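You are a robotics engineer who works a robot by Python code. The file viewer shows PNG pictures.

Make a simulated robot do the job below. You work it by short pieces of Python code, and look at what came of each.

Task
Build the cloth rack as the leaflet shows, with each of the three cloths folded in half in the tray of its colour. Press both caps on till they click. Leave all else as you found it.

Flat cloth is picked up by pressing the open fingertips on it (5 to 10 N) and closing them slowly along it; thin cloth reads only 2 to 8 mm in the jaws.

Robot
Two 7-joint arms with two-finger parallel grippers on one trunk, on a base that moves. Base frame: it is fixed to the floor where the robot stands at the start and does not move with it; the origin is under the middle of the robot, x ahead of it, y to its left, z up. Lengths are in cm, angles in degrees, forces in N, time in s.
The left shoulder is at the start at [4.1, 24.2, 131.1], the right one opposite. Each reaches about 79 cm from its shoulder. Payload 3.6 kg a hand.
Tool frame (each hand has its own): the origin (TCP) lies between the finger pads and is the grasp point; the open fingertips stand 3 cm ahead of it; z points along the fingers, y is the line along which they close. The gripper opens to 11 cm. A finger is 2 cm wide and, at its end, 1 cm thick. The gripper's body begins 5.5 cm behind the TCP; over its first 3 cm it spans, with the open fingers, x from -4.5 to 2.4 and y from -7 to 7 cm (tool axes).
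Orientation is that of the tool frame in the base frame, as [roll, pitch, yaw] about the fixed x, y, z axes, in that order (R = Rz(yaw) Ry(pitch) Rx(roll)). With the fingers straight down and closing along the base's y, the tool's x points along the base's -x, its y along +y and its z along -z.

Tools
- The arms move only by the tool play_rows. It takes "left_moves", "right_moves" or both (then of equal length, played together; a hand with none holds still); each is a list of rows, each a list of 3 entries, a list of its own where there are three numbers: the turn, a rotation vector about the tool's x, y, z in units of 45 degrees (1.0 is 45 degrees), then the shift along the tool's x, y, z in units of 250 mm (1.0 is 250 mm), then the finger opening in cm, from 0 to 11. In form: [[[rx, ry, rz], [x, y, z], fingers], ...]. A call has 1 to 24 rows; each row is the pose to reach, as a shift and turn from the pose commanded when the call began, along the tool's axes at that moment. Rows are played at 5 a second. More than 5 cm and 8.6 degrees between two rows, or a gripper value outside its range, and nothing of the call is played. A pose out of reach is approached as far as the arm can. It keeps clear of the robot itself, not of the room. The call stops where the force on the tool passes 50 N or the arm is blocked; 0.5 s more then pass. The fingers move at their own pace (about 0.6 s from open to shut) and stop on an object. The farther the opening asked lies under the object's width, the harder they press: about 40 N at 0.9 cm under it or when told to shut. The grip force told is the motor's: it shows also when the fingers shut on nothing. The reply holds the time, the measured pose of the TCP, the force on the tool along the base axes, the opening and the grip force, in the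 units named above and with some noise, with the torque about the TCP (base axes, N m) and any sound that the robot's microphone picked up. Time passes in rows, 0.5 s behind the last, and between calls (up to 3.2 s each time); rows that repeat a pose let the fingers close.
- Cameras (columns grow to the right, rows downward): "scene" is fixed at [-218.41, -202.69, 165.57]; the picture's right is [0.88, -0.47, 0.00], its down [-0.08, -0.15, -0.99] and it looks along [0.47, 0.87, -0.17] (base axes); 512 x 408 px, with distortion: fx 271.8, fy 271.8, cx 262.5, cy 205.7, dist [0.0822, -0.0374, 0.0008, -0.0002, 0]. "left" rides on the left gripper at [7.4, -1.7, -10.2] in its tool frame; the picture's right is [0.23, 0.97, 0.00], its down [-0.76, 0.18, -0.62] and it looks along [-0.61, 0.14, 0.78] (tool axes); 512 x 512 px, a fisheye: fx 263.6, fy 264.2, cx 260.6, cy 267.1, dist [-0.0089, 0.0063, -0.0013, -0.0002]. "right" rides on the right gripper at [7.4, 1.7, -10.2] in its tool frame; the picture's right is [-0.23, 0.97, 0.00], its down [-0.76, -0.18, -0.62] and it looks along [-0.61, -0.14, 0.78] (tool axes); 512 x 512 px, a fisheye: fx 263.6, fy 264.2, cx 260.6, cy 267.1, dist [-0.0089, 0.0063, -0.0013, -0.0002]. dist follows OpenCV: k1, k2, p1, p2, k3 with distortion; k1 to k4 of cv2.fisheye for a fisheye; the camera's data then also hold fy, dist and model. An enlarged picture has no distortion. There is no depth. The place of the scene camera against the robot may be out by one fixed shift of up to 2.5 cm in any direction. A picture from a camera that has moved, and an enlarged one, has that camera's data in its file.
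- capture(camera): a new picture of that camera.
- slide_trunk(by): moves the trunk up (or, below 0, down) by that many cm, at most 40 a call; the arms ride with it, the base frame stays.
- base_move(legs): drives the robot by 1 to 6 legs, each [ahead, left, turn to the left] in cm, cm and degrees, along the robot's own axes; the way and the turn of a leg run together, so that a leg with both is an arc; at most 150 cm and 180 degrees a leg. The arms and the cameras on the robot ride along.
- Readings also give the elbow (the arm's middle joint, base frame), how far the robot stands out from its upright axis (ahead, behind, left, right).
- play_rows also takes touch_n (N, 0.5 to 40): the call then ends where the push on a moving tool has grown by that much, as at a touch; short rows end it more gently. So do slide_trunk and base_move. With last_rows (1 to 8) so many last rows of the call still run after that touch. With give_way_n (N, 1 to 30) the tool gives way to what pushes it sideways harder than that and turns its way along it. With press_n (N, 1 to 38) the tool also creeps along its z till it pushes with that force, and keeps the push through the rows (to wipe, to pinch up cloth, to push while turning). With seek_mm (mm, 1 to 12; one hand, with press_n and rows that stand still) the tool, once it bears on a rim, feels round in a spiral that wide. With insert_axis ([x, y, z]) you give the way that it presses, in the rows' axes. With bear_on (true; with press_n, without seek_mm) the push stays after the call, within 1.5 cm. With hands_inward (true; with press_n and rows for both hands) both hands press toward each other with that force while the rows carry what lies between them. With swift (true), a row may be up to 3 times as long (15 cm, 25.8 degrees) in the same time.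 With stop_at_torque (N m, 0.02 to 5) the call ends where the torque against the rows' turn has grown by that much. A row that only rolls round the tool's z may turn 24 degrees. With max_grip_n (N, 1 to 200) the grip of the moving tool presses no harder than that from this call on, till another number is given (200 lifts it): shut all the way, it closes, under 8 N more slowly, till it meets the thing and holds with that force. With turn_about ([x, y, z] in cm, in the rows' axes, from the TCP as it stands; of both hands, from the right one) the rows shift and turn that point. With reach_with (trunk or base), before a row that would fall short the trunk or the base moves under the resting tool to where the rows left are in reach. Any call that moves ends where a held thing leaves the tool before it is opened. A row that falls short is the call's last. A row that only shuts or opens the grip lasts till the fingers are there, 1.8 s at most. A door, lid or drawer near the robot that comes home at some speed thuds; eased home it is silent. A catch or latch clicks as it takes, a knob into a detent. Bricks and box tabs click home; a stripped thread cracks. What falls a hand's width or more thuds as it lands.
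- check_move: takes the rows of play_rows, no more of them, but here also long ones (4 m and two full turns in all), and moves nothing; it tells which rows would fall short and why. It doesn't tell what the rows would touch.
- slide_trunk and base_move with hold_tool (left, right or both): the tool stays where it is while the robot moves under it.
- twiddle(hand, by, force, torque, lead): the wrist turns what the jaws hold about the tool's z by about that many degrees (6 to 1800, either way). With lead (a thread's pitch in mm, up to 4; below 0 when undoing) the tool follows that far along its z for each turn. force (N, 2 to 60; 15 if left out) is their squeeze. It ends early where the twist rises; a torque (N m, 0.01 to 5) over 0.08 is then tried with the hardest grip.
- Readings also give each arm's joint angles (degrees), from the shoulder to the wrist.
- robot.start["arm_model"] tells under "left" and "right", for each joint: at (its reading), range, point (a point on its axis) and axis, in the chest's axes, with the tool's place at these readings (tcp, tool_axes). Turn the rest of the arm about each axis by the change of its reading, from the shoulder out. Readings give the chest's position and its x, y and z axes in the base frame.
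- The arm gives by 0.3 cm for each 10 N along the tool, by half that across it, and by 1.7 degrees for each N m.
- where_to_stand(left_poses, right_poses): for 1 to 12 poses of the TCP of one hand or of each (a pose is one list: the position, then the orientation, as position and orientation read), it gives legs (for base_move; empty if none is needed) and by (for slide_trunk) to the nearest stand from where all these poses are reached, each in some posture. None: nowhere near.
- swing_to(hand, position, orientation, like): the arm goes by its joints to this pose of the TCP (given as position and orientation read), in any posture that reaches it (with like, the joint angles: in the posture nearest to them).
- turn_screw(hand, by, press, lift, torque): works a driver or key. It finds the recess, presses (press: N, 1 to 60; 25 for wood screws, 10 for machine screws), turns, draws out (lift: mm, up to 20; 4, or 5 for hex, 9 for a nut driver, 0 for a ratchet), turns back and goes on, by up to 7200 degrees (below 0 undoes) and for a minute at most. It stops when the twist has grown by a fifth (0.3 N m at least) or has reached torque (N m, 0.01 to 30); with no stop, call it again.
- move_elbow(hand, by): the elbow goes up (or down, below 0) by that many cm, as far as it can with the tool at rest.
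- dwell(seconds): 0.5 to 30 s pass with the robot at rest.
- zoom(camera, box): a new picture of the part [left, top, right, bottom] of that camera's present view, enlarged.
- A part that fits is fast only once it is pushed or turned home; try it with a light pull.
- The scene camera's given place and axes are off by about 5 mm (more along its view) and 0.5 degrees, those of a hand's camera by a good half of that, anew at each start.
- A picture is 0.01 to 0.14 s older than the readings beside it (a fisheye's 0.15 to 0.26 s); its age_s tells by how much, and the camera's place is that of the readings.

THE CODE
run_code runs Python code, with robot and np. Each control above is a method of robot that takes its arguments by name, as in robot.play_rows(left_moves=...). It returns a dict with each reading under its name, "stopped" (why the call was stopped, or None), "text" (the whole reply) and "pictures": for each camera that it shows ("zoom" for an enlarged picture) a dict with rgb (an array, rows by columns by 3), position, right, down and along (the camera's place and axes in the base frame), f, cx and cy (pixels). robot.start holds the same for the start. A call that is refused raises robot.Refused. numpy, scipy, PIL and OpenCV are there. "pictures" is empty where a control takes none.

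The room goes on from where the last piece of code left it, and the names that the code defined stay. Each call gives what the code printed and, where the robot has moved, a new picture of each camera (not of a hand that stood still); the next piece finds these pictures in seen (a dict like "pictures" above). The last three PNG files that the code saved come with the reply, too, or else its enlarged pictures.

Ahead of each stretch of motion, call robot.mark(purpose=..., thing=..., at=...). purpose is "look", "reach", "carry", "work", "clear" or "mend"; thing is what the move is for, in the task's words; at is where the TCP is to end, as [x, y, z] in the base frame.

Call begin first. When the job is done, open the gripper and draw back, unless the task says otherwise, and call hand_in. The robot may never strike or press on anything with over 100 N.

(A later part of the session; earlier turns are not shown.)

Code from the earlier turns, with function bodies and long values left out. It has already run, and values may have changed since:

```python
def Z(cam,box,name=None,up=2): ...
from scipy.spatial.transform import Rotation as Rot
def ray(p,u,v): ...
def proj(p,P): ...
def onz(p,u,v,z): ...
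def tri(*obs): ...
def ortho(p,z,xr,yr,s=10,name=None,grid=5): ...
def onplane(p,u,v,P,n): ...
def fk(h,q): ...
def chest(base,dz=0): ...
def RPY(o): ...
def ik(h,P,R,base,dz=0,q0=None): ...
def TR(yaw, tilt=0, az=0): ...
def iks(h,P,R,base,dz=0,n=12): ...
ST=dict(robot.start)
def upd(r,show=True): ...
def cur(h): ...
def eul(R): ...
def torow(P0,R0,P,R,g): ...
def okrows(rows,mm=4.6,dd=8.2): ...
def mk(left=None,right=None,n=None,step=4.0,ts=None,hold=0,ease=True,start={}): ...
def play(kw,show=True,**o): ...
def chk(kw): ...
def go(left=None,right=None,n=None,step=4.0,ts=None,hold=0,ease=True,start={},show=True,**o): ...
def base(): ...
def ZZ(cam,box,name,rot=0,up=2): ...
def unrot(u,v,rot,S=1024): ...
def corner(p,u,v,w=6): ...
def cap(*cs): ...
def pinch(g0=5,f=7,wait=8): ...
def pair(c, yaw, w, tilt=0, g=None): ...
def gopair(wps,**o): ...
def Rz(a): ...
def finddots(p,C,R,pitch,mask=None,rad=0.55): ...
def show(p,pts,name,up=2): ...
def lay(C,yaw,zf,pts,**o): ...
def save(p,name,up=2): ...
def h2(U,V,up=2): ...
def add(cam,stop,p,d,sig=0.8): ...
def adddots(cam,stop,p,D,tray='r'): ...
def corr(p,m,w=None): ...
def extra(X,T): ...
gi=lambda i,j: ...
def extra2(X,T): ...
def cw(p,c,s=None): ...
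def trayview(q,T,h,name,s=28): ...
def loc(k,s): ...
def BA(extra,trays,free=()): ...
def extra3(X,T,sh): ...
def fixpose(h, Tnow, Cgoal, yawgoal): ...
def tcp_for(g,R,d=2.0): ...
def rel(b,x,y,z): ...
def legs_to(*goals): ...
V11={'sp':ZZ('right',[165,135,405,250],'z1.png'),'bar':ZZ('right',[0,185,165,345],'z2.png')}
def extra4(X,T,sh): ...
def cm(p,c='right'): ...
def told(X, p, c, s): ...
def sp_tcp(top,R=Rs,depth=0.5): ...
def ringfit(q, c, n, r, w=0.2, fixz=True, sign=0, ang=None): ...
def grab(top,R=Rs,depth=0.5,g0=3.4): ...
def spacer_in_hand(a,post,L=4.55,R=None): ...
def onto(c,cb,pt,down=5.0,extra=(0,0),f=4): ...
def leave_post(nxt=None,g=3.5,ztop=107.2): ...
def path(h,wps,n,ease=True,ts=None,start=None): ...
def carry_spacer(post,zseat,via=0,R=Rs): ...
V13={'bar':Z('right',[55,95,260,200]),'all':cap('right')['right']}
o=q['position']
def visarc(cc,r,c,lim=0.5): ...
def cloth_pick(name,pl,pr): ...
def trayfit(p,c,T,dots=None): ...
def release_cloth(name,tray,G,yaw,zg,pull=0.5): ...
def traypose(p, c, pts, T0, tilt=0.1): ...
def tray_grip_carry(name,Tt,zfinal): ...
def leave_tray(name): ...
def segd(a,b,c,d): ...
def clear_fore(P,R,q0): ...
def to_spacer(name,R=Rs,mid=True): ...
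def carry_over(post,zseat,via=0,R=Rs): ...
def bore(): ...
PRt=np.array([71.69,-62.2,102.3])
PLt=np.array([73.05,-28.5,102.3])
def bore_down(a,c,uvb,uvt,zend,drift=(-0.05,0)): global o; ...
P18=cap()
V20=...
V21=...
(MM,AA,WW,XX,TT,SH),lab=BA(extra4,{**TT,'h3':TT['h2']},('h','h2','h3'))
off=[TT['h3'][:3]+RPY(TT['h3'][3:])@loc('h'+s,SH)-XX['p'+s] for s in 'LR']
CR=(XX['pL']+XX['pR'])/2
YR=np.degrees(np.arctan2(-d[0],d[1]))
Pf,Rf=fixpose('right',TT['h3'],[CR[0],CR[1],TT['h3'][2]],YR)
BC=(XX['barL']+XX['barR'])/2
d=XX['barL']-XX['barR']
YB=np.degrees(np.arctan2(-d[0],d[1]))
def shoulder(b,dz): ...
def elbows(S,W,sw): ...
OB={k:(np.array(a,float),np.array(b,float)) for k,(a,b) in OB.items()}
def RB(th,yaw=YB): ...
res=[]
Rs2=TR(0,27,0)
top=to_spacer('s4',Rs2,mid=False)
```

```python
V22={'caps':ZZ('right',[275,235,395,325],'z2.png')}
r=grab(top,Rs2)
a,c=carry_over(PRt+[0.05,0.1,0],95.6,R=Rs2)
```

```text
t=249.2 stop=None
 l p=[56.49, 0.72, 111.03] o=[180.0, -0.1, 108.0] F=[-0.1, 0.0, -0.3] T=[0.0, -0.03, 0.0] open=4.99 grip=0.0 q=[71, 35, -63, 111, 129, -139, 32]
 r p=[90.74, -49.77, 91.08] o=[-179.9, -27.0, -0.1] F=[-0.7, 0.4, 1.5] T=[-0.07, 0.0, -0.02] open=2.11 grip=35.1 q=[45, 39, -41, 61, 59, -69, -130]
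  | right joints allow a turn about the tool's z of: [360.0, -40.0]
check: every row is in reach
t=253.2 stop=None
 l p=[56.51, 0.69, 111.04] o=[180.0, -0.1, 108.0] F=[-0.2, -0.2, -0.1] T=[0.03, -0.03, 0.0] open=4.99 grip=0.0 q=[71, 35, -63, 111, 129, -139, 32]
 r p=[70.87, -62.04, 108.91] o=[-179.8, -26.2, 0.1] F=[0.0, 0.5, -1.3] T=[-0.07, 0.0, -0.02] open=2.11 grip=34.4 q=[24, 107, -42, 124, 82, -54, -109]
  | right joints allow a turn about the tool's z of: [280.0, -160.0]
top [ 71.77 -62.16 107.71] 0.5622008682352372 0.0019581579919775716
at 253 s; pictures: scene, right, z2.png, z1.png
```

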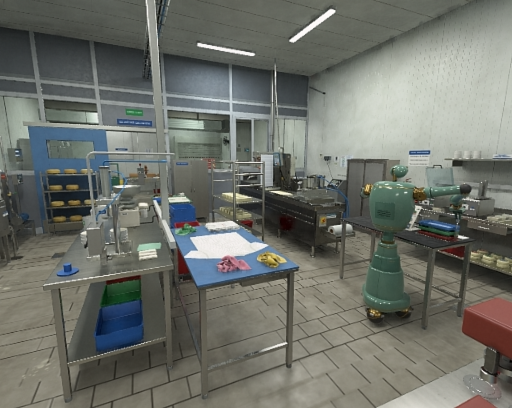

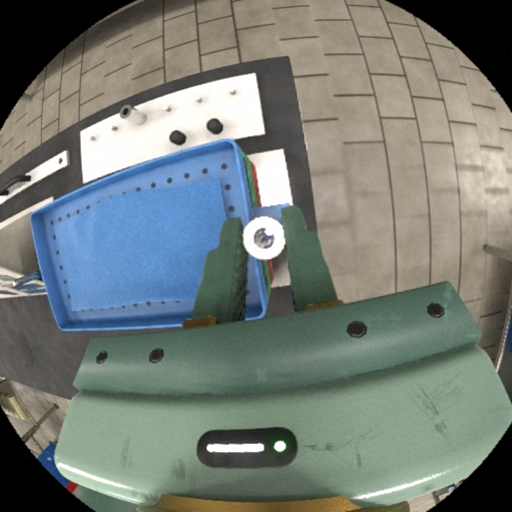

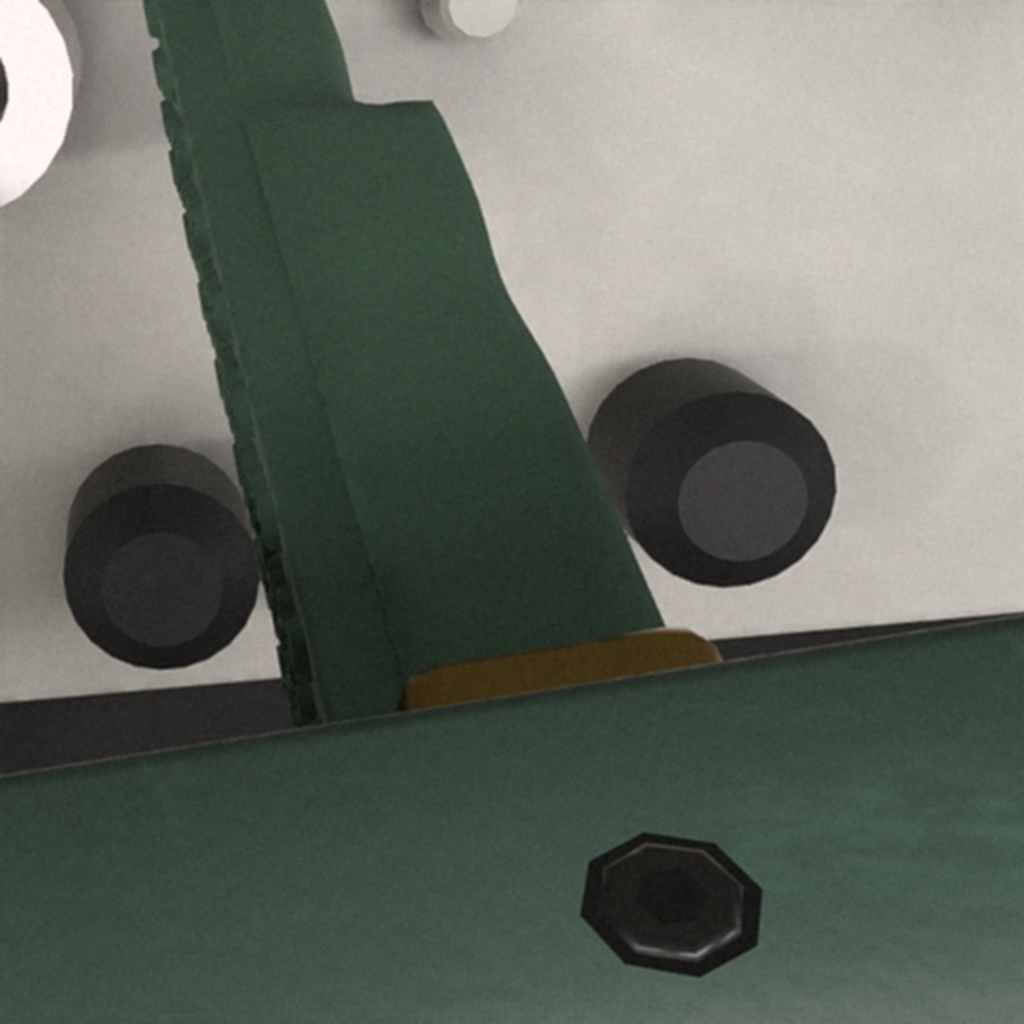

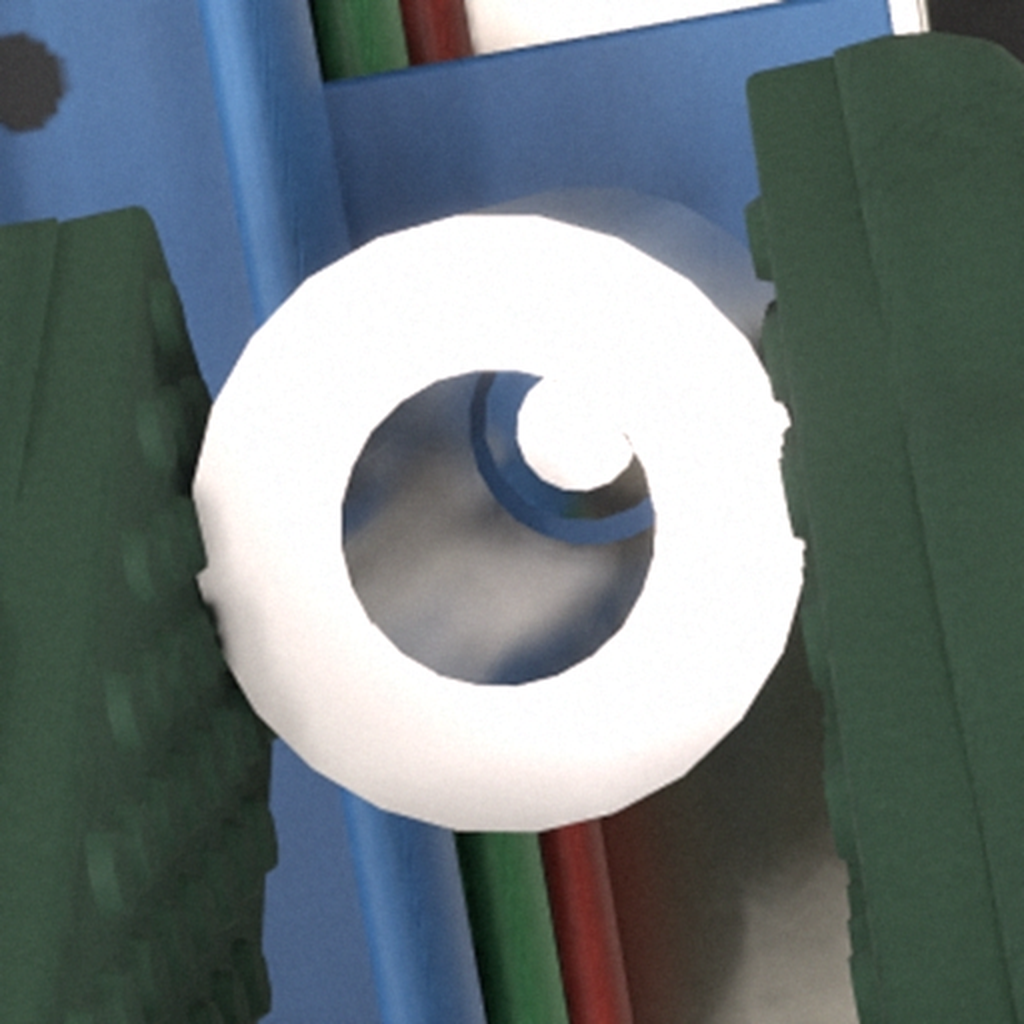

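```python
r=bore_down(a,c,(587,427),(578,430),100.6,drift=(-0.02,0))
```

```text
Traceback (most recent call last):
  File "code87", line 2, in <module>
    r=bore_down(a,c,(587,427),(578,430),100.6,drift=(-0.02,0))
  File "code71", line 5, in bore_down
    cb=onz(q,*h2(*uvb),zb_);cb2,rb,eb=ringfit(q,cb,[0,0,1],0.565,0.05,ang=visarc(cb,.56,c))
                                                                          ~~~~~~^^^^^^^^^^
  File "code55", line 5, in visarc
    P=cc+r*(np.cos(np.radians(th))[:,None]*e1+np.sin(np.radians(th))[:,None]*e2)
            ~~~~~~~~~~~~~~~~~~~~~~^^^^^^^^
IndexError: invalid index to scalar variable.
at 253 s; pictures: none, as the robot has not moved
```

```python
def visarc(cc,r,c,lim=0.5):
    t=np.arange(0,360,3.);u1=np.cross([0,0,1.],[0,1,0]);u2=np.cross([0,0,1.],u1)
    P=cc+r*(np.cos(np.radians(t))[:,None]*u1+np.sin(np.radians(t))[:,None]*u2)
    Pt=o+(P-o)*((c[2]-o[2])/(P[:,2]-o[2]))[:,None];return t[np.linalg.norm((Pt-c)[:,:2],axis=1)<lim]
r=bore_down(a,c,(587,427),(578,430),100.6,drift=(-0.02,0))
```

```text
top [ 71.773 -62.161 107.71 ] bottom [ 71.726 -62.176 103.16 ] [ 71.737 -62.191 103.16 ] 0.5687387858312217 tip [ 71.655 -62.058 102.28 ] [ 71.663 -62.06  102.28 ] 0.30445642398366096
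shift [-0.07  0.12  0.  ]
t=257.9 stop=stopped in row 17 (right hand): the force on the tool changed by as much as was asked; the commanded pose now lies on the row's line, as far along as the tool got
 l p=[56.49, 0.69, 111.04] o=[180.0, -0.1, 108.0] F=[0.1, 0.0, -0.1] T=[0.01, 0.0, 0.0] open=4.99 grip=0.0 q=[71, 35, -63, 111, 129, -139, 32]
 r p=[70.81, -61.89, 101.56] o=[-180.0, -26.3, 0.2] F=[0.4, -0.7, -1.0] T=[-0.13, -0.06, -0.04] open=2.11 grip=33.9 q=[20, 98, -47, 120, 67, -52, -103]
  | right joints allow a turn about the tool's z of: [270.0, -70.0]
  | stopped in row 17 (right hand): the force on the tool changed by as much as was asked; the commanded pose now lies on the row's line, as far along as the tool got
at 258 s; pictures: scene, right
```

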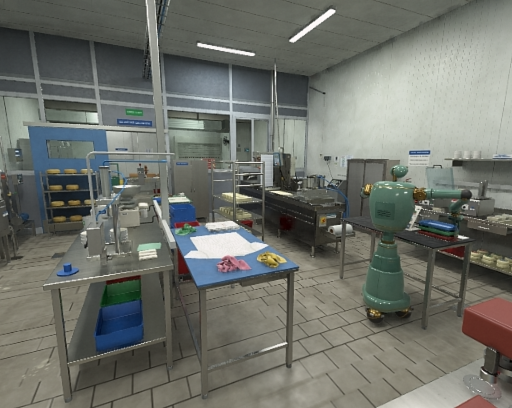

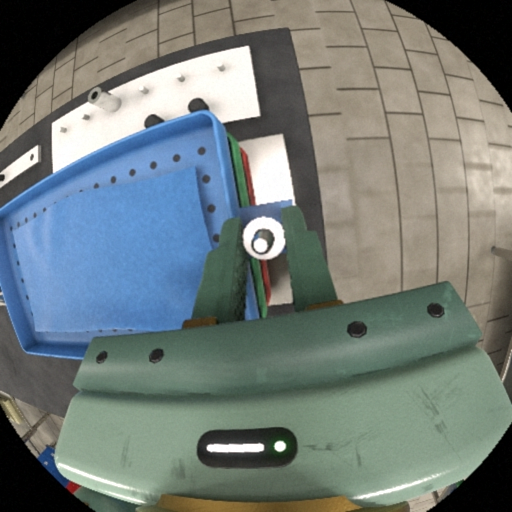

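```python
leave_post()
top=to_spacer('s3',Rs2)
r=grab(top,Rs2)
a,c=carry_over(PLt+[0.03,0,0],95.6,via=-2.5,R=Rs2);print(ST['right_elbow'])
V23={'bar':Z('right',[55,75,260,190]),'all':cap('right')['right']}
```

```text
check: every row is in reach
[ 92.1  -44.88  89.83] [ 92.17 -44.95  89.83] 0.5583149916734568 0.0021286538489136975
t=265.0 stop=None
 l p=[56.54, 0.73, 111.0] o=[180.0, -0.1, 108.0] F=[0.1, 0.0, 0.0] T=[0.0, 0.02, 0.0] open=4.99 grip=0.0 q=[71, 35, -63, 111, 129, -139, 32]
 r p=[91.19, -44.84, 91.07] o=[179.9, -27.0, 0.1] F=[-0.1, 0.3, -0.2] T=[-0.05, -0.02, -0.03] open=2.11 grip=36.0 q=[48, 33, -43, 59, 55, -71, -126]
  | right joints allow a turn about the tool's z of: [360.0, -50.0]
check: every row is in reach
t=269.1 stop=None
 l p=[56.53, 0.72, 111.01] o=[180.0, -0.1, 108.0] F=[0.1, 0.1, -0.1] T=[-0.02, 0.01, 0.01] open=4.99 grip=0.1 q=[70, 35, -63, 111, 129, -139, 32]
 r p=[72.05, -28.48, 108.78] o=[-179.5, -26.6, -0.3] F=[0.2, 0.5, -1.5] T=[-0.07, 0.02, -0.04] open=2.11 grip=36.5 q=[56, 32, -54, 115, 91, -140, -51]
  | right joints allow a turn about the tool's z of: [220.0, -120.0]
top [ 73.   -28.61 107.63] 0.5642414909071122 0.0019665785129881486
[58.69, -55.19, 115.4]
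at 269 s; pictures: scene, right, z0.png, z1.png
```

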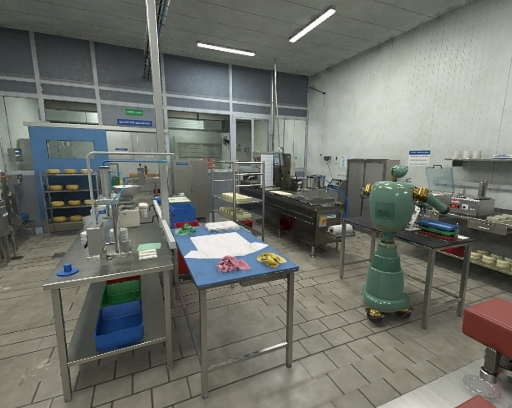

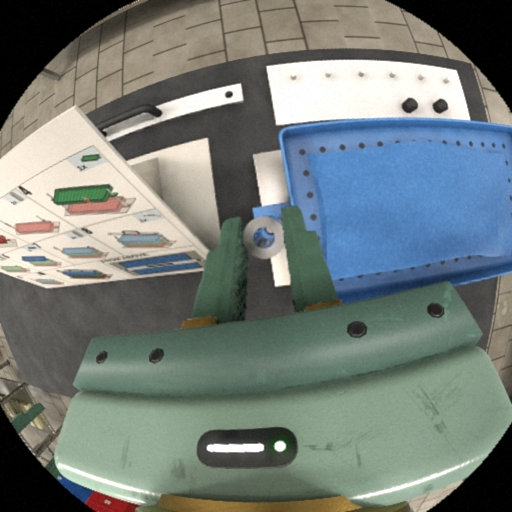

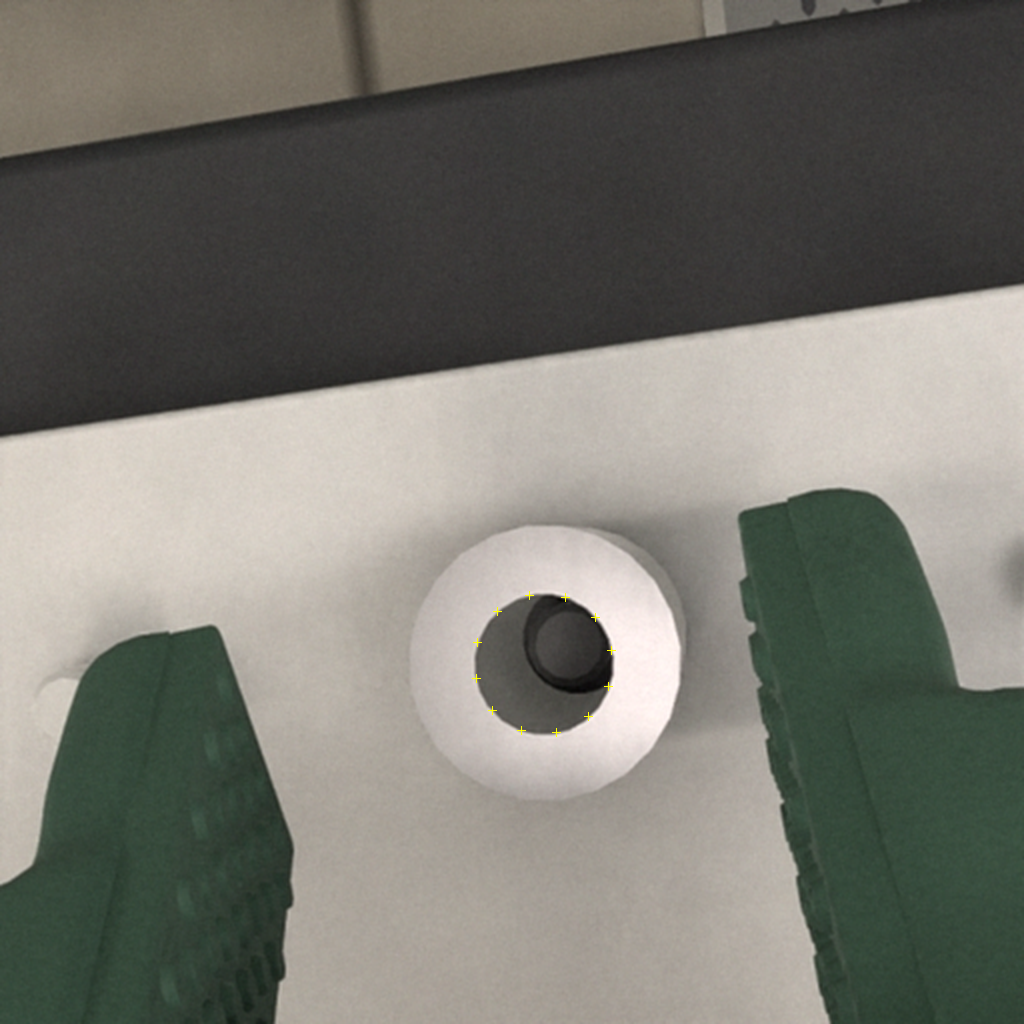

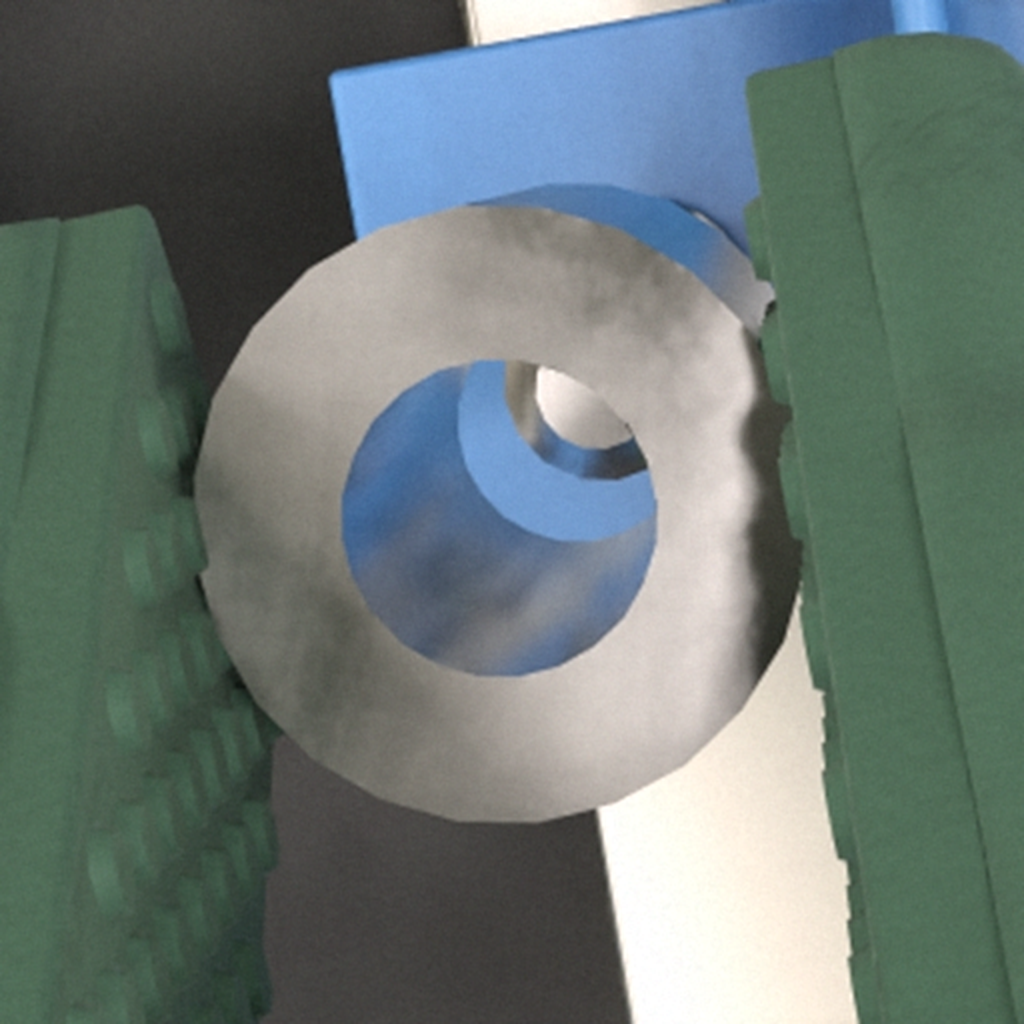

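```python
r=bore_down(a,c,(575,425),(597,389),100.5,drift=(-0.02,0.02))
```

```text
top [ 73.004 -28.611 107.635] bottom [ 72.973 -28.537 103.085] [ 72.992 -28.549 103.085] 0.562865499953129 tip [ 73.07  -28.606 102.28 ] [ 73.084 -28.608 102.28 ] 0.30127841071555095
shift [ 0.1  -0.07  0.  ]
t=273.8 stop=stopped in row 17 (right hand): the force on the tool changed by as much as was asked; the commanded pose now lies on the row's line, as far along as the tool got
 l p=[56.51, 0.73, 111.01] o=[180.0, -0.1, 108.0] F=[0.0, -0.3, 0.1] T=[0.04, 0.0, 0.0] open=4.99 grip=0.0 q=[70, 35, -63, 111, 129, -139, 32]
 r p=[72.19, -28.43, 101.32] o=[-179.7, -26.6, -0.2] F=[-0.1, 0.4, -1.3] T=[-0.06, 0.0, -0.02] open=2.11 grip=35.6 q=[46, 31, -55, 110, 71, -124, -64]
  | right joints allow a turn about the tool's z of: [210.0, -110.0]
  | stopped in row 17 (right hand): the force on the tool changed by as much as was asked; the commanded pose now lies on the row's line, as far along as the tool got
at 274 s; pictures: scene, right
```

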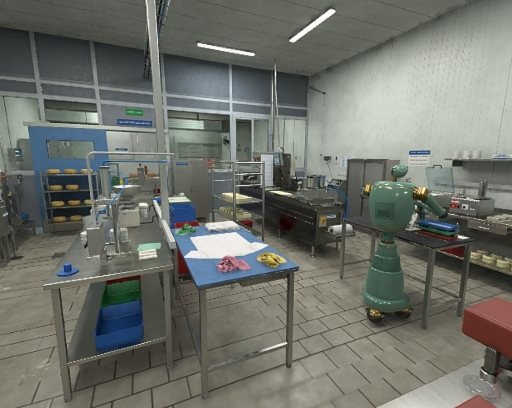

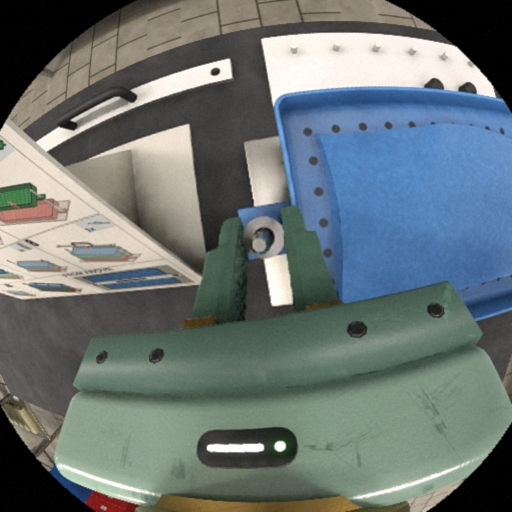

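```python
nb=Rz(YB)@np.array([1.,0,0]);tb=Rz(YB)@np.array([0,1.,0])
def barco(P): return (Rz(YB).T@(np.array(P)-BC)).round(2)
q=cw(V13['bar'],'right');
for uv in((430,598),(600,563),(681,595),(453,638),(520,562),(525,599)): print(uv,barco(onplane(q,*h2(*uv),BC,nb)))
print('hole',barco(onz(q,*h2(932,541),BC[2])),'bar corners',barco(onz(q,*h2(970,494),BC[2])),barco(onz(q,*h2(982,572),BC[2])))
print('stand corner',onz(q,*h2(866,713),84.5),'gusset foot',onz(q,*h2(693,766),84.5))
q1=cw(V11['bar'],'right',11)
for uv in((470,366),(660,341)): print(uv,barco(onplane(q1,*h2(*uv),BC,nb)))
print('gussets',onz(q1,*h2(743,490),84.5),onz(q1,*h2(330,540),84.5),'top',onplane(q1,*h2(215,783),onz(q1,*h2(743,490),84.5),tb))
print('leaflet corner',tri((q,*h2(312,563)),(cw(V23['all'],'right'),76,108),(cw(P18['right'],'right'),4,355)))
# caps
qc=cm(V22['caps']);q11=cw(V11['sp'],'right',11)
for nm,uv,uv2,uvm,uvb in(('k1',(162,589),(590,609),(162,576),(157,535)),('k2',(743,501),(751,579),(731,489),(685,449))):
    print(nm,tri((cw(V22['caps'],'right'),*h2(*uv)),(q11,*h2(*uv2))))
    Pb=onz(qc,*h2(*uvb),85.25);o_,d_=ray(qc,*h2(*uv));s_=((Pb-o_)[:2]@d_[:2])/(d_[:2]@d_[:2]);o2,d2=ray(qc,*h2(*uvm));s2=((Pb-o2)[:2]@d2[:2])/(d2[:2]@d2[:2])
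    print(' base',Pb,'top',o_+s_*d_,'shoulder',o2+s2*d2)
    print(' rings',ringfit(qc,o_+s_*d_,[0,0,1],0.55,0.1),ringfit(qc,o2+s2*d2,[0,0,1],0.92,0.1))
```

```text
(430, 598) [-0.    3.72  3.36]
(600, 563) [-0.   -3.92  3.38]
(681, 595) [-0.   -5.15 -0.56]
(453, 638) [-0.    6.05 -0.4 ]
(520, 562) [-0.   -1.38  4.61]
(525, 599) [0.   0.65 1.77]
hole [ -0.06 -16.72  -0.  ] bar corners [  1.42 -18.55   0.  ] [ -1.6  -18.64   0.  ]
stand corner [ 86.59 -20.39  84.5 ] gusset foot [ 86.2  -11.93  84.5 ]
(470, 366) [-0.    3.48  3.92]
(660, 341) [-0.   -5.44  3.03]
gussets [ 86.24 -12.09  84.5 ] [88.16 13.36 84.5 ] top [ 80.36 -11.65 104.3 ]
leaflet corner (array([ 82.48, -20.25, 110.73]), [0.13, 0.05, 0.09])
k1 (array([ 86.19, -50.66,  87.35]), [0.04, 0.04])
 base [ 86.37 -50.9   85.25] top [ 86.38 -50.89  87.27] shoulder [ 86.37 -50.91  86.82]
 rings (array([ 86.37, -50.89,  87.27]), np.float64(0.5975511183331581), 0.004127650771384717) (array([ 86.37, -50.89,  86.82]), np.float64(0.9968466034827334), 0.00498602253452024)
k2 (array([ 86.06, -56.3 ,  87.17]), [0.02, 0.02])
 base [ 86.31 -56.56  85.25] top [ 86.28 -56.53  87.31] shoulder [ 86.29 -56.54  86.9 ]
 rings (array([ 86.28, -56.52,  87.31]), np.float64(0.5986664891869125), 0.0038156650300617545) (array([ 86.29, -56.53,  86.9 ]), np.float64(0.9978123454860754), 0.005091205054290837)
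at 274 s; pictures: none, as the robot has not moved
```

```python
HB=np.array([BC[0]+0.15,BC[1]-0.15,89.0])
def ev(P,R,b,dz,q0):
    q,e,el=ik('right',P,R,b,dz,q0);w=np.array(P)-19*R[:,2]
    cl={k:round(segd(el,w,*ob),1) for k,ob in OB.items()};k=min(cl,key=cl.get)
    return q,'%s e=%s el=%s min %s %s'%(q,e,el,k,cl[k])
q0=np.array([50,50,-55,100,70,-90,-60.])
for b,dz in(([24.5,-27,50],0),([24.5,-29,45],-3),([24.5,-31,50],-2)):
    print(b,dz);q=q0
    Rb=RB(45)
    for nm,P,R in(('out',[88,-36,107],RB(35)),('pre',HB-1.6*Rb[:,2]+[-0.6,-8,8],Rb),('grasp',HB-1.6*Rb[:,2],Rb),('lift',HB-1.6*Rb[:,2]+[-1,-10,12],Rb),('clear',[89,-44,108],Rb),('place',[72.1,-46.4,107],RB(45,-2.3)),('k2',[86.3,-56.5,88.6],TR(0)),('pR',[71.7,-62.1,105],TR(0)),('k1',[86.3,-50.9,88.6],TR(0)),('pL',[73,-28.5,105],TR(0))):
        q,s=ev(P,R,b,dz,q);print(' ',nm,s)
```

```text
[24.5, -27, 50] 0
  out [ 63. 106. -84. 100. 141. -50. -49.] e=0.0 el=[ 66. -63. 134.] min far 25.4
  pre [ 60.  72. -82.  75. 141. -37. -55.] e=0.0 el=[ 74. -50. 124.] min leaf_top 14.4
  grasp [ 56.  49. -78.  49. 144. -39. -64.] e=0.0 el=[ 74. -40. 118.] min leaf_top 9.5
  lift [ 61.  78. -79.  82. 138. -40. -49.] e=0.0 el=[ 74. -53. 127.] min leaf_top 16.4
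  clear [  84.  113. -103.   89.  161.  -64.  -69.] e=0.0 el=[ 62. -66. 132.] min pR 24.2
  place [  81.  140. -111.  121.  151.  -54.  -75.] e=0.0 el=[ 49. -71. 135.] min pR 18.4
  k2 [  77.   97. -128.   79.  119.  -44. -145.] e=0.0 el=[ 68. -61. 130.] min far 11.4
  pR [  59.  140. -102.  120.  114.  -56. -142.] e=0.0 el=[ 51. -68. 143.] min pR 21.9
  k1 [  57.   93. -106.   85.  112.  -45. -132.] e=0.0 el=[ 70. -59. 130.] min far 11.3
  pL [ 77.  88. -89. 131. 108. -94. -58.] e=0.0 el=[ 72. -57. 130.] min leaf_top 18.2
[24.5, -29, 45] -3
  out [ 54.  97. -65. 100. 135. -58. -35.] e=0.0 el=[ 66. -66. 130.] min pR 25.3
  pre [ 58.  62. -67.  72. 125. -48. -39.] e=0.0 el=[ 73. -52. 119.] min leaf_top 14.4
  grasp [ 58.  39. -66.  43. 126. -48. -52.] e=0.0 el=[ 72. -40. 114.] min leaf_side 9.6
  lift [ 60.  68. -67.  79. 125. -51. -34.] e=0.0 el=[ 73. -54. 121.] min leaf_top 16.4
  clear [ 69. 105. -85.  91. 160. -62. -63.] e=0.0 el=[ 63. -69. 131.] min pR 24.0
  place [ 72. 131. -99. 126. 153. -48. -71.] e=0.0 el=[ 50. -74. 134.] min pR 18.4
  k2 [  66.   94. -106.   84.  112.  -55. -133.] e=0.0 el=[ 67. -65. 127.] min far 11.4
  pR [  59.  136.  -90.  124.  116.  -66. -131.] e=0.0 el=[ 49. -72. 140.] min pR 21.9
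  k1 [  56.   90.  -93.   88.  107.  -58. -122.] e=0.0 el=[ 68. -64. 126.] min far 11.3
  pL [  85.   77.  -89.  126.  116. -103.  -53.] e=0.0 el=[ 73. -57. 127.] min leaf_top 18.2
[24.5, -31, 50] -2
  out [ 58. 103. -74. 102. 136. -52. -38.] e=0.0 el=[ 68. -66. 132.] min far 25.4
  pre [ 59.  67. -75.  74. 129. -41. -42.] e=0.0 el=[ 75. -52. 121.] min leaf_top 14.4
  grasp [ 57.  45. -71.  46. 132. -42. -54.] e=0.0 el=[ 74. -41. 116.] min leaf_top 9.9
  lift [ 60.  74. -73.  82. 128. -44. -37.] e=0.0 el=[ 74. -55. 124.] min leaf_top 16.4
  clear [ 74. 111. -93.  94. 160. -58. -65.] e=0.0 el=[ 64. -69. 132.] min pR 24.4
  place [  74.  136. -104.  128.  151.  -46.  -72.] e=0.0 el=[ 51. -74. 135.] min pR 18.4
  k2 [  68.   98. -113.   86.  112.  -49. -133.] e=0.0 el=[ 68. -65. 129.] min far 11.4
  pR [  57.  140.  -95.  126.  113.  -60. -132.] e=0.0 el=[ 51. -72. 142.] min pR 21.9
  k1 [  55.   93.  -98.   90.  106.  -52. -121.] e=0.0 el=[ 70. -63. 128.] min far 11.3
  pL [  82.   81.  -89.  128.  114. -101.  -52.] e=0.0 el=[ 74. -57. 128.] min leaf_top 18.2
at 274 s; pictures: none, as the robot has not moved
```

```python
leave_post()
Rb=RB(45)
robot.mark(purpose='reach',thing='handle bar',at=(HB-1.6*Rb[:,2]).tolist())
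kw=mk(right=[([77,-34,109],Rot.from_matrix([Rs2,RB(30)]).mean([0.6,0.4]).as_matrix(),4),([87,-36,108],RB(30),4)],step=3.5);print(len(kw['right_moves']));ck=robot.check_move(**kw)['text'];print(ck)
if 'every row' in ck:
    r=play(kw)
    r=upd(robot.base_move(legs=legs_to([24.3,-27,48]),hold_tool='right'));print(base(),ST['right_elbow'])
```

```text
16
every row is in reach
t=278.9 stop=None
 l p=[56.53, 0.73, 111.0] o=[180.0, -0.1, 108.0] F=[0.1, -0.3, 0.0] T=[0.04, 0.01, 0.01] open=4.99 grip=0.1 q=[71, 35, -63, 111, 129, -139, 32]
 r p=[87.07, -36.03, 107.93] o=[179.8, 30.3, -94.5] F=[-0.1, -0.3, 0.0] T=[0.03, -0.01, -0.03] open=4.11 grip=0.0 q=[59, 32, -29, 62, 106, -111, -20]
  | right joints allow a turn about the tool's z of: [200.0, -150.0]
t=283.5 stop=None
 l p=[41.33, 14.34, 111.02] o=[180.0, -0.1, 138.0] F=[0.3, 0.1, -0.3] T=[-0.01, 0.04, 0.0] open=4.99 grip=0.1 q=[70, 35, -63, 111, 129, -139, 32]
 r p=[86.93, -36.29, 107.97] o=[179.8, 30.3, -94.3] F=[0.3, -0.2, 0.0] T=[0.02, 0.04, 0.01] open=4.11 grip=0.1 q=[-25, 62, 41, 103, 119, -98, -13]
[ 24.34 -27.11  47.7 ] [63.28, -62.5, 118.6]
at 284 s; pictures: scene, right, left
```

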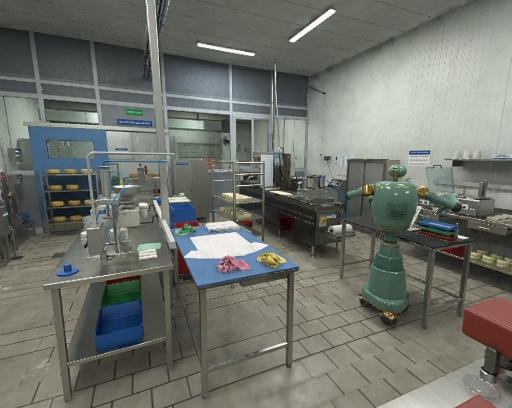

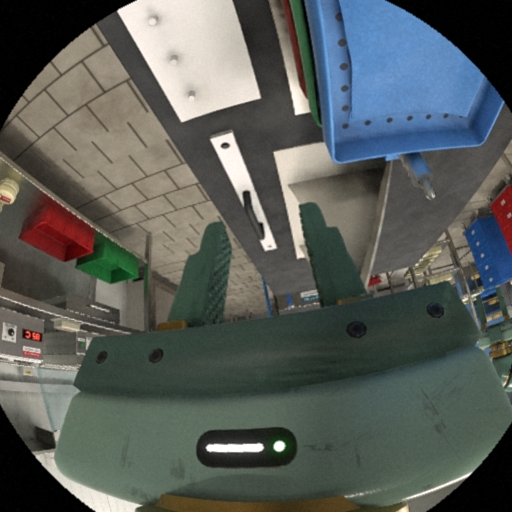

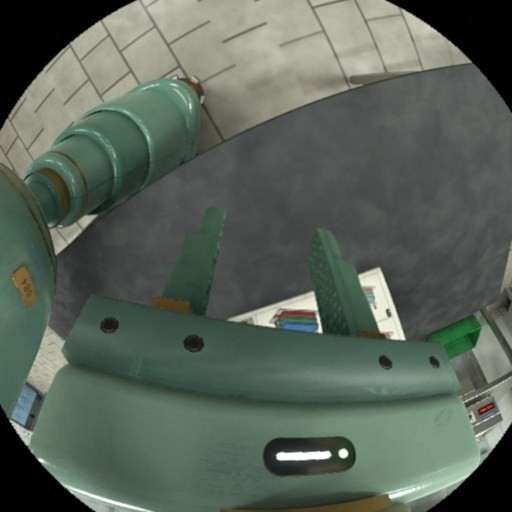

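```python
V24={'bar':ZZ('right',[170,115,320,265],'z1.png')}
def swivel(el,W):
    S=shoulder(base(),ST['chest position'][2]-131.19);u=(W-S)/np.linalg.norm(W-S);out=np.cross(u,[0,0,1.]);out/=np.linalg.norm(out);up=np.cross(out,u)
    return round(np.degrees(np.arctan2((el-S)@up,(el-S)@out)))
p,R=cur('right');print('now',swivel(np.array(ST['right_elbow']),p-19*R[:,2]))
Pg=HB-1.6*Rb[:,2];q=np.array(ST['right_joint angles'])
for P,R_ in(([90.5,-29,105],RB(37)),(Pg+[-0.8,-10,8],Rb),(Pg+[-0.4,-4,4],Rb),(Pg,Rb)):
    q,s=ev(P,R_,base(),0,q);print(s,swivel(ik('right',P,R_,base(),0,q)[2],np.array(P)-19*R_[:,2]))
W=Pg-19*Rb[:,2];S=shoulder(base(),0)
for s_,e in zip((-60,-45,-30,-15,0,15),elbows(S,W,(-60,-45,-30,-15,0,15))): print(s_,e.round(0),{k:round(float(min(segd(e,W,*ob),segd(S,e,*ob))),1) for k,ob in OB.items()})
```

```text
now -25
[  2.  57.  17.  92. 110. -93. -18.] e=0.0 el=[ 66. -57. 115.] min pR 14.8 -33
[ 21.  41.   6.  74.  98. -85. -32.] e=0.0 el=[ 67. -47. 110.] min far 12.8 -50
[ 30.  33.   0.  61.  89. -79. -38.] e=0.0 el=[ 67. -41. 109.] min far 10.2 -59
[ 39.  27.  -2.  43.  85. -71. -50.] e=0.0 el=[ 68. -36. 110.] min pL 7.4 -64
-60 [ 68. -37. 110.] {'leaf_top': 9.0, 'leaf_side': 8.4, 'pL': 7.8, 'pR': 26.9, 'far': 8.7}
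-45 [ 69. -38. 111.] {'leaf_top': 9.2, 'leaf_side': 8.9, 'pL': 9.2, 'pR': 25.8, 'far': 9.1}
-30 [ 70. -39. 113.] {'leaf_top': 9.4, 'leaf_side': 9.2, 'pL': 10.6, 'pR': 25.5, 'far': 9.8}
-15 [ 72. -39. 115.] {'leaf_top': 9.4, 'leaf_side': 9.3, 'pL': 11.9, 'pR': 25.9, 'far': 10.5}
0 [ 73. -39. 117.] {'leaf_top': 9.3, 'leaf_side': 9.3, 'pL': 13.0, 'pR': 27.0, 'far': 11.3}
15 [ 74. -39. 119.] {'leaf_top': 9.1, 'leaf_side': 9.1, 'pL': 14.0, 'pR': 28.7, 'far': 12.0}
at 284 s; pictures: z1.png
```

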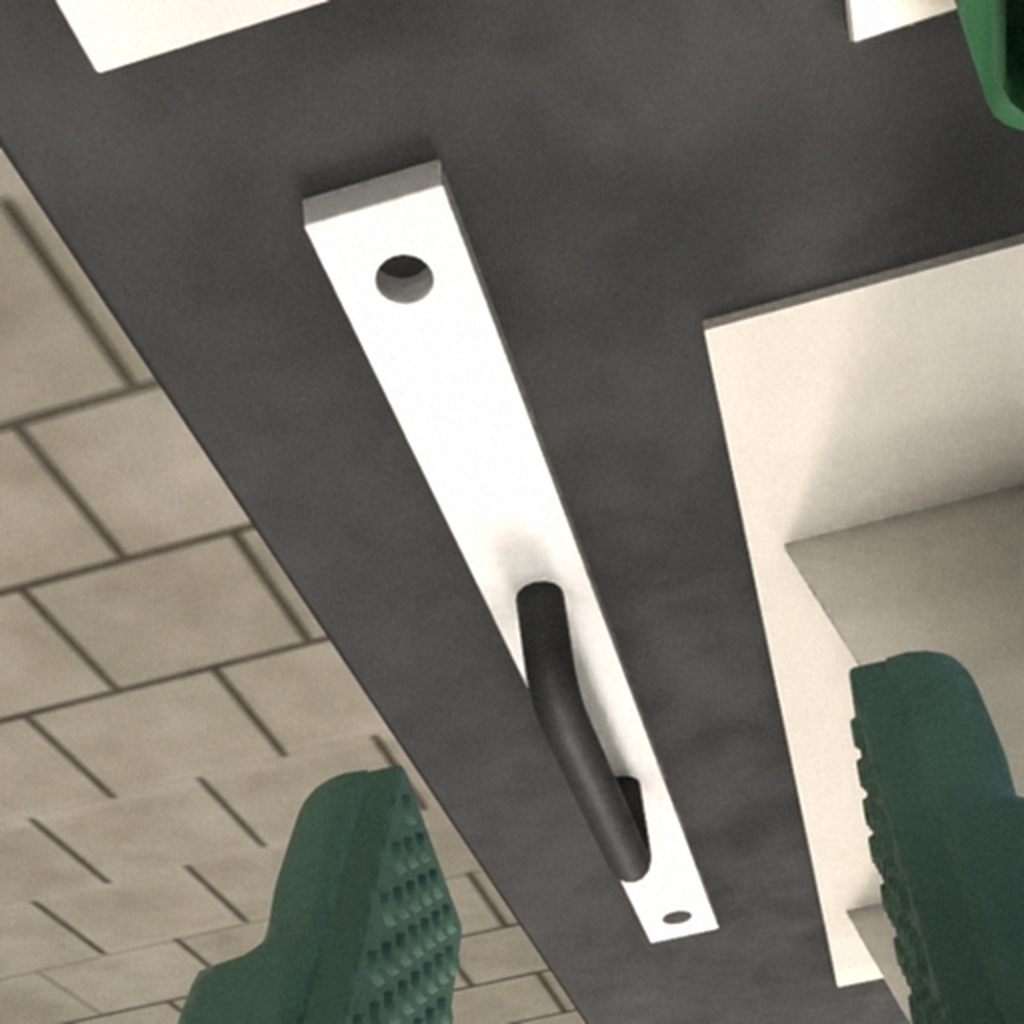

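```python
kw=mk(right=[([90.5,-29,105],RB(37),4),(Pg+[-0.8,-9,7.5],Rb,4)],step=2.8,hold=1);ck=robot.check_move(**kw)['text'];print(ck)
if 'every row' in ck:
    r=play(kw);p,R=cur('right');print(ST['right_elbow'],swivel(np.array(ST['right_elbow']),p-19*R[:,2]))
    V25={'bar':ZZ('right',[180,40,340,270],'z1.png')}
    a3=ZZ('scene',[405,190,465,238],'z3.png')
```

```text
every row is in reach
t=286.0 stop=None
 l p=[41.36, 14.34, 111.01] o=[180.0, -0.1, 138.0] F=[0.2, 0.0, -0.6] T=[0.0, 0.03, 0.0] open=4.99 grip=0.0 q=[70, 35, -63, 111, 129, -139, 32]
 r p=[92.95, -18.51, 97.63] o=[-179.9, 44.9, -94.0] F=[0.1, -0.2, 0.1] T=[0.01, 0.01, -0.01] open=4.11 grip=0.0 q=[22, 46, -4, 73, 102, -76, -33]
  | right joints allow a turn about the tool's z of: [210.0, -140.0]
[68.1, -48.29, 111.4] -40
at 286 s; pictures: scene, right, z1.png, z3.png
```

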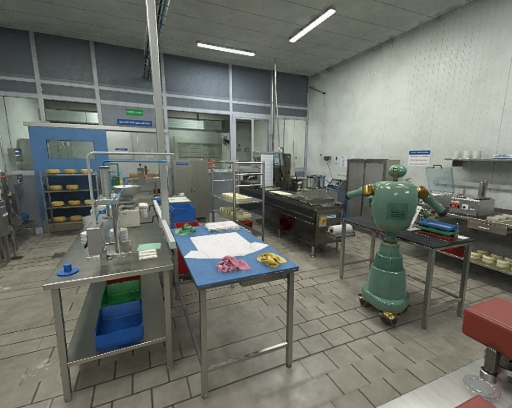

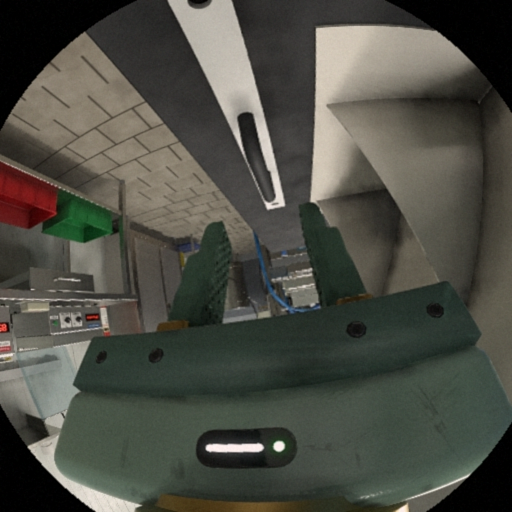

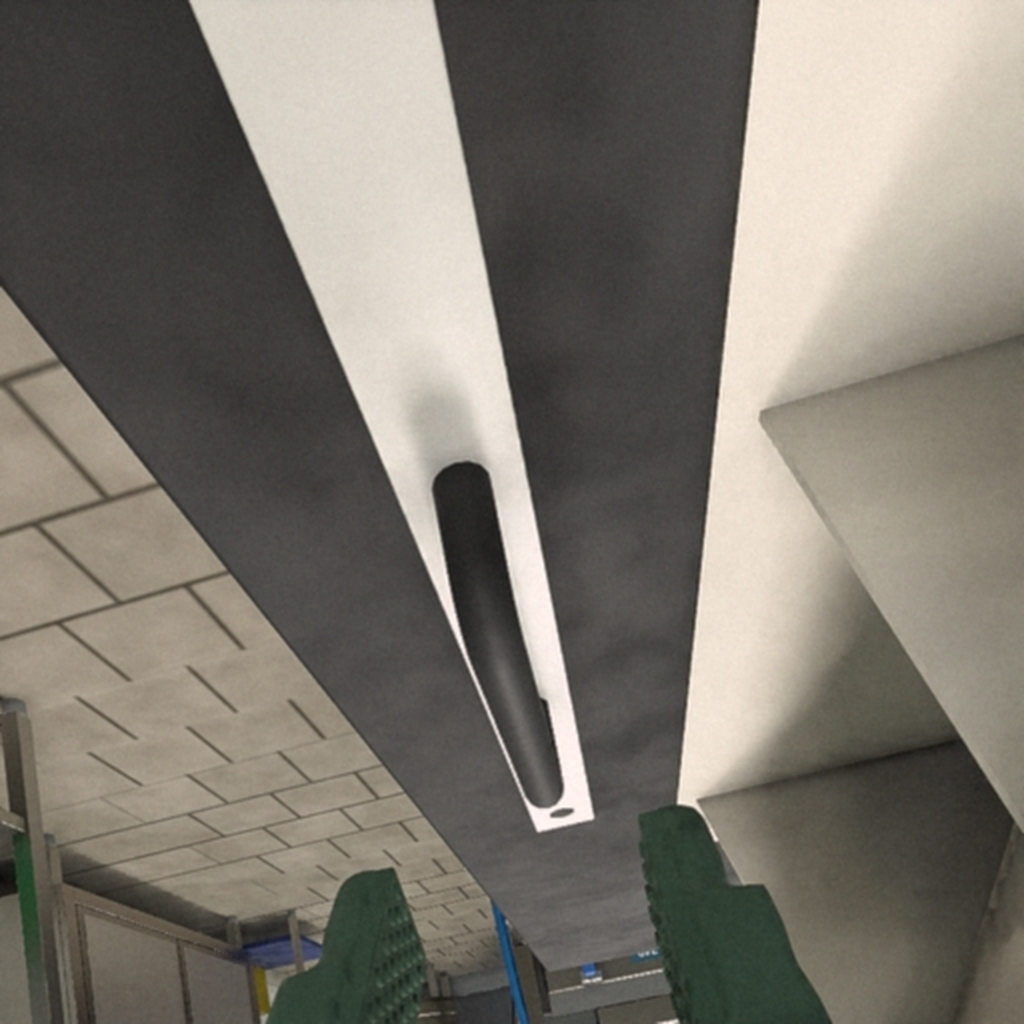

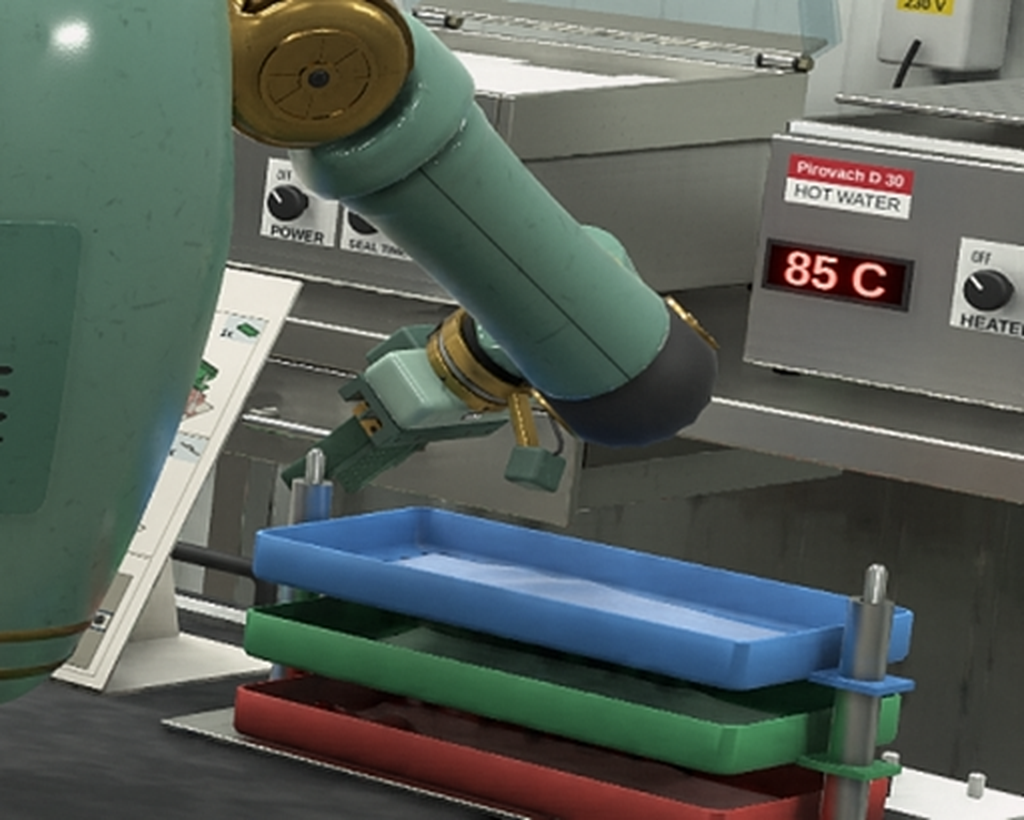

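```python
robot.mark(purpose='reach',thing='handle bar',at=Pg.tolist())
r=upd(robot.move_elbow(hand='right',by=11));p,R=cur('right');print(ST['right_elbow'],swivel(np.array(ST['right_elbow']),p-19*R[:,2]))
V26={'near':ZZ('right',[150,0,290,140],'z1.png'),'far':ZZ('right',[215,105,325,215],'z2.png')}
```

```text
t=287.7 stop=None
 l p=[41.37, 14.34, 111.0] o=[180.0, -0.1, 138.0] F=[0.4, 0.0, -0.3] T=[-0.01, 0.05, 0.0] open=4.99 grip=0.1 q=[70, 35, -63, 111, 129, -139, 32]
 r p=[92.98, -18.49, 97.62] o=[-179.8, 45.0, -94.3] F=[-0.1, -0.5, -0.2] T=[0.06, 0.0, -0.02] open=4.11 grip=0.0 q=[48, 68, -65, 74, 132, -42, -50]
[73.01, -51.0, 122.0] 6
at 288 s; pictures: scene, z1.png, z2.png
```

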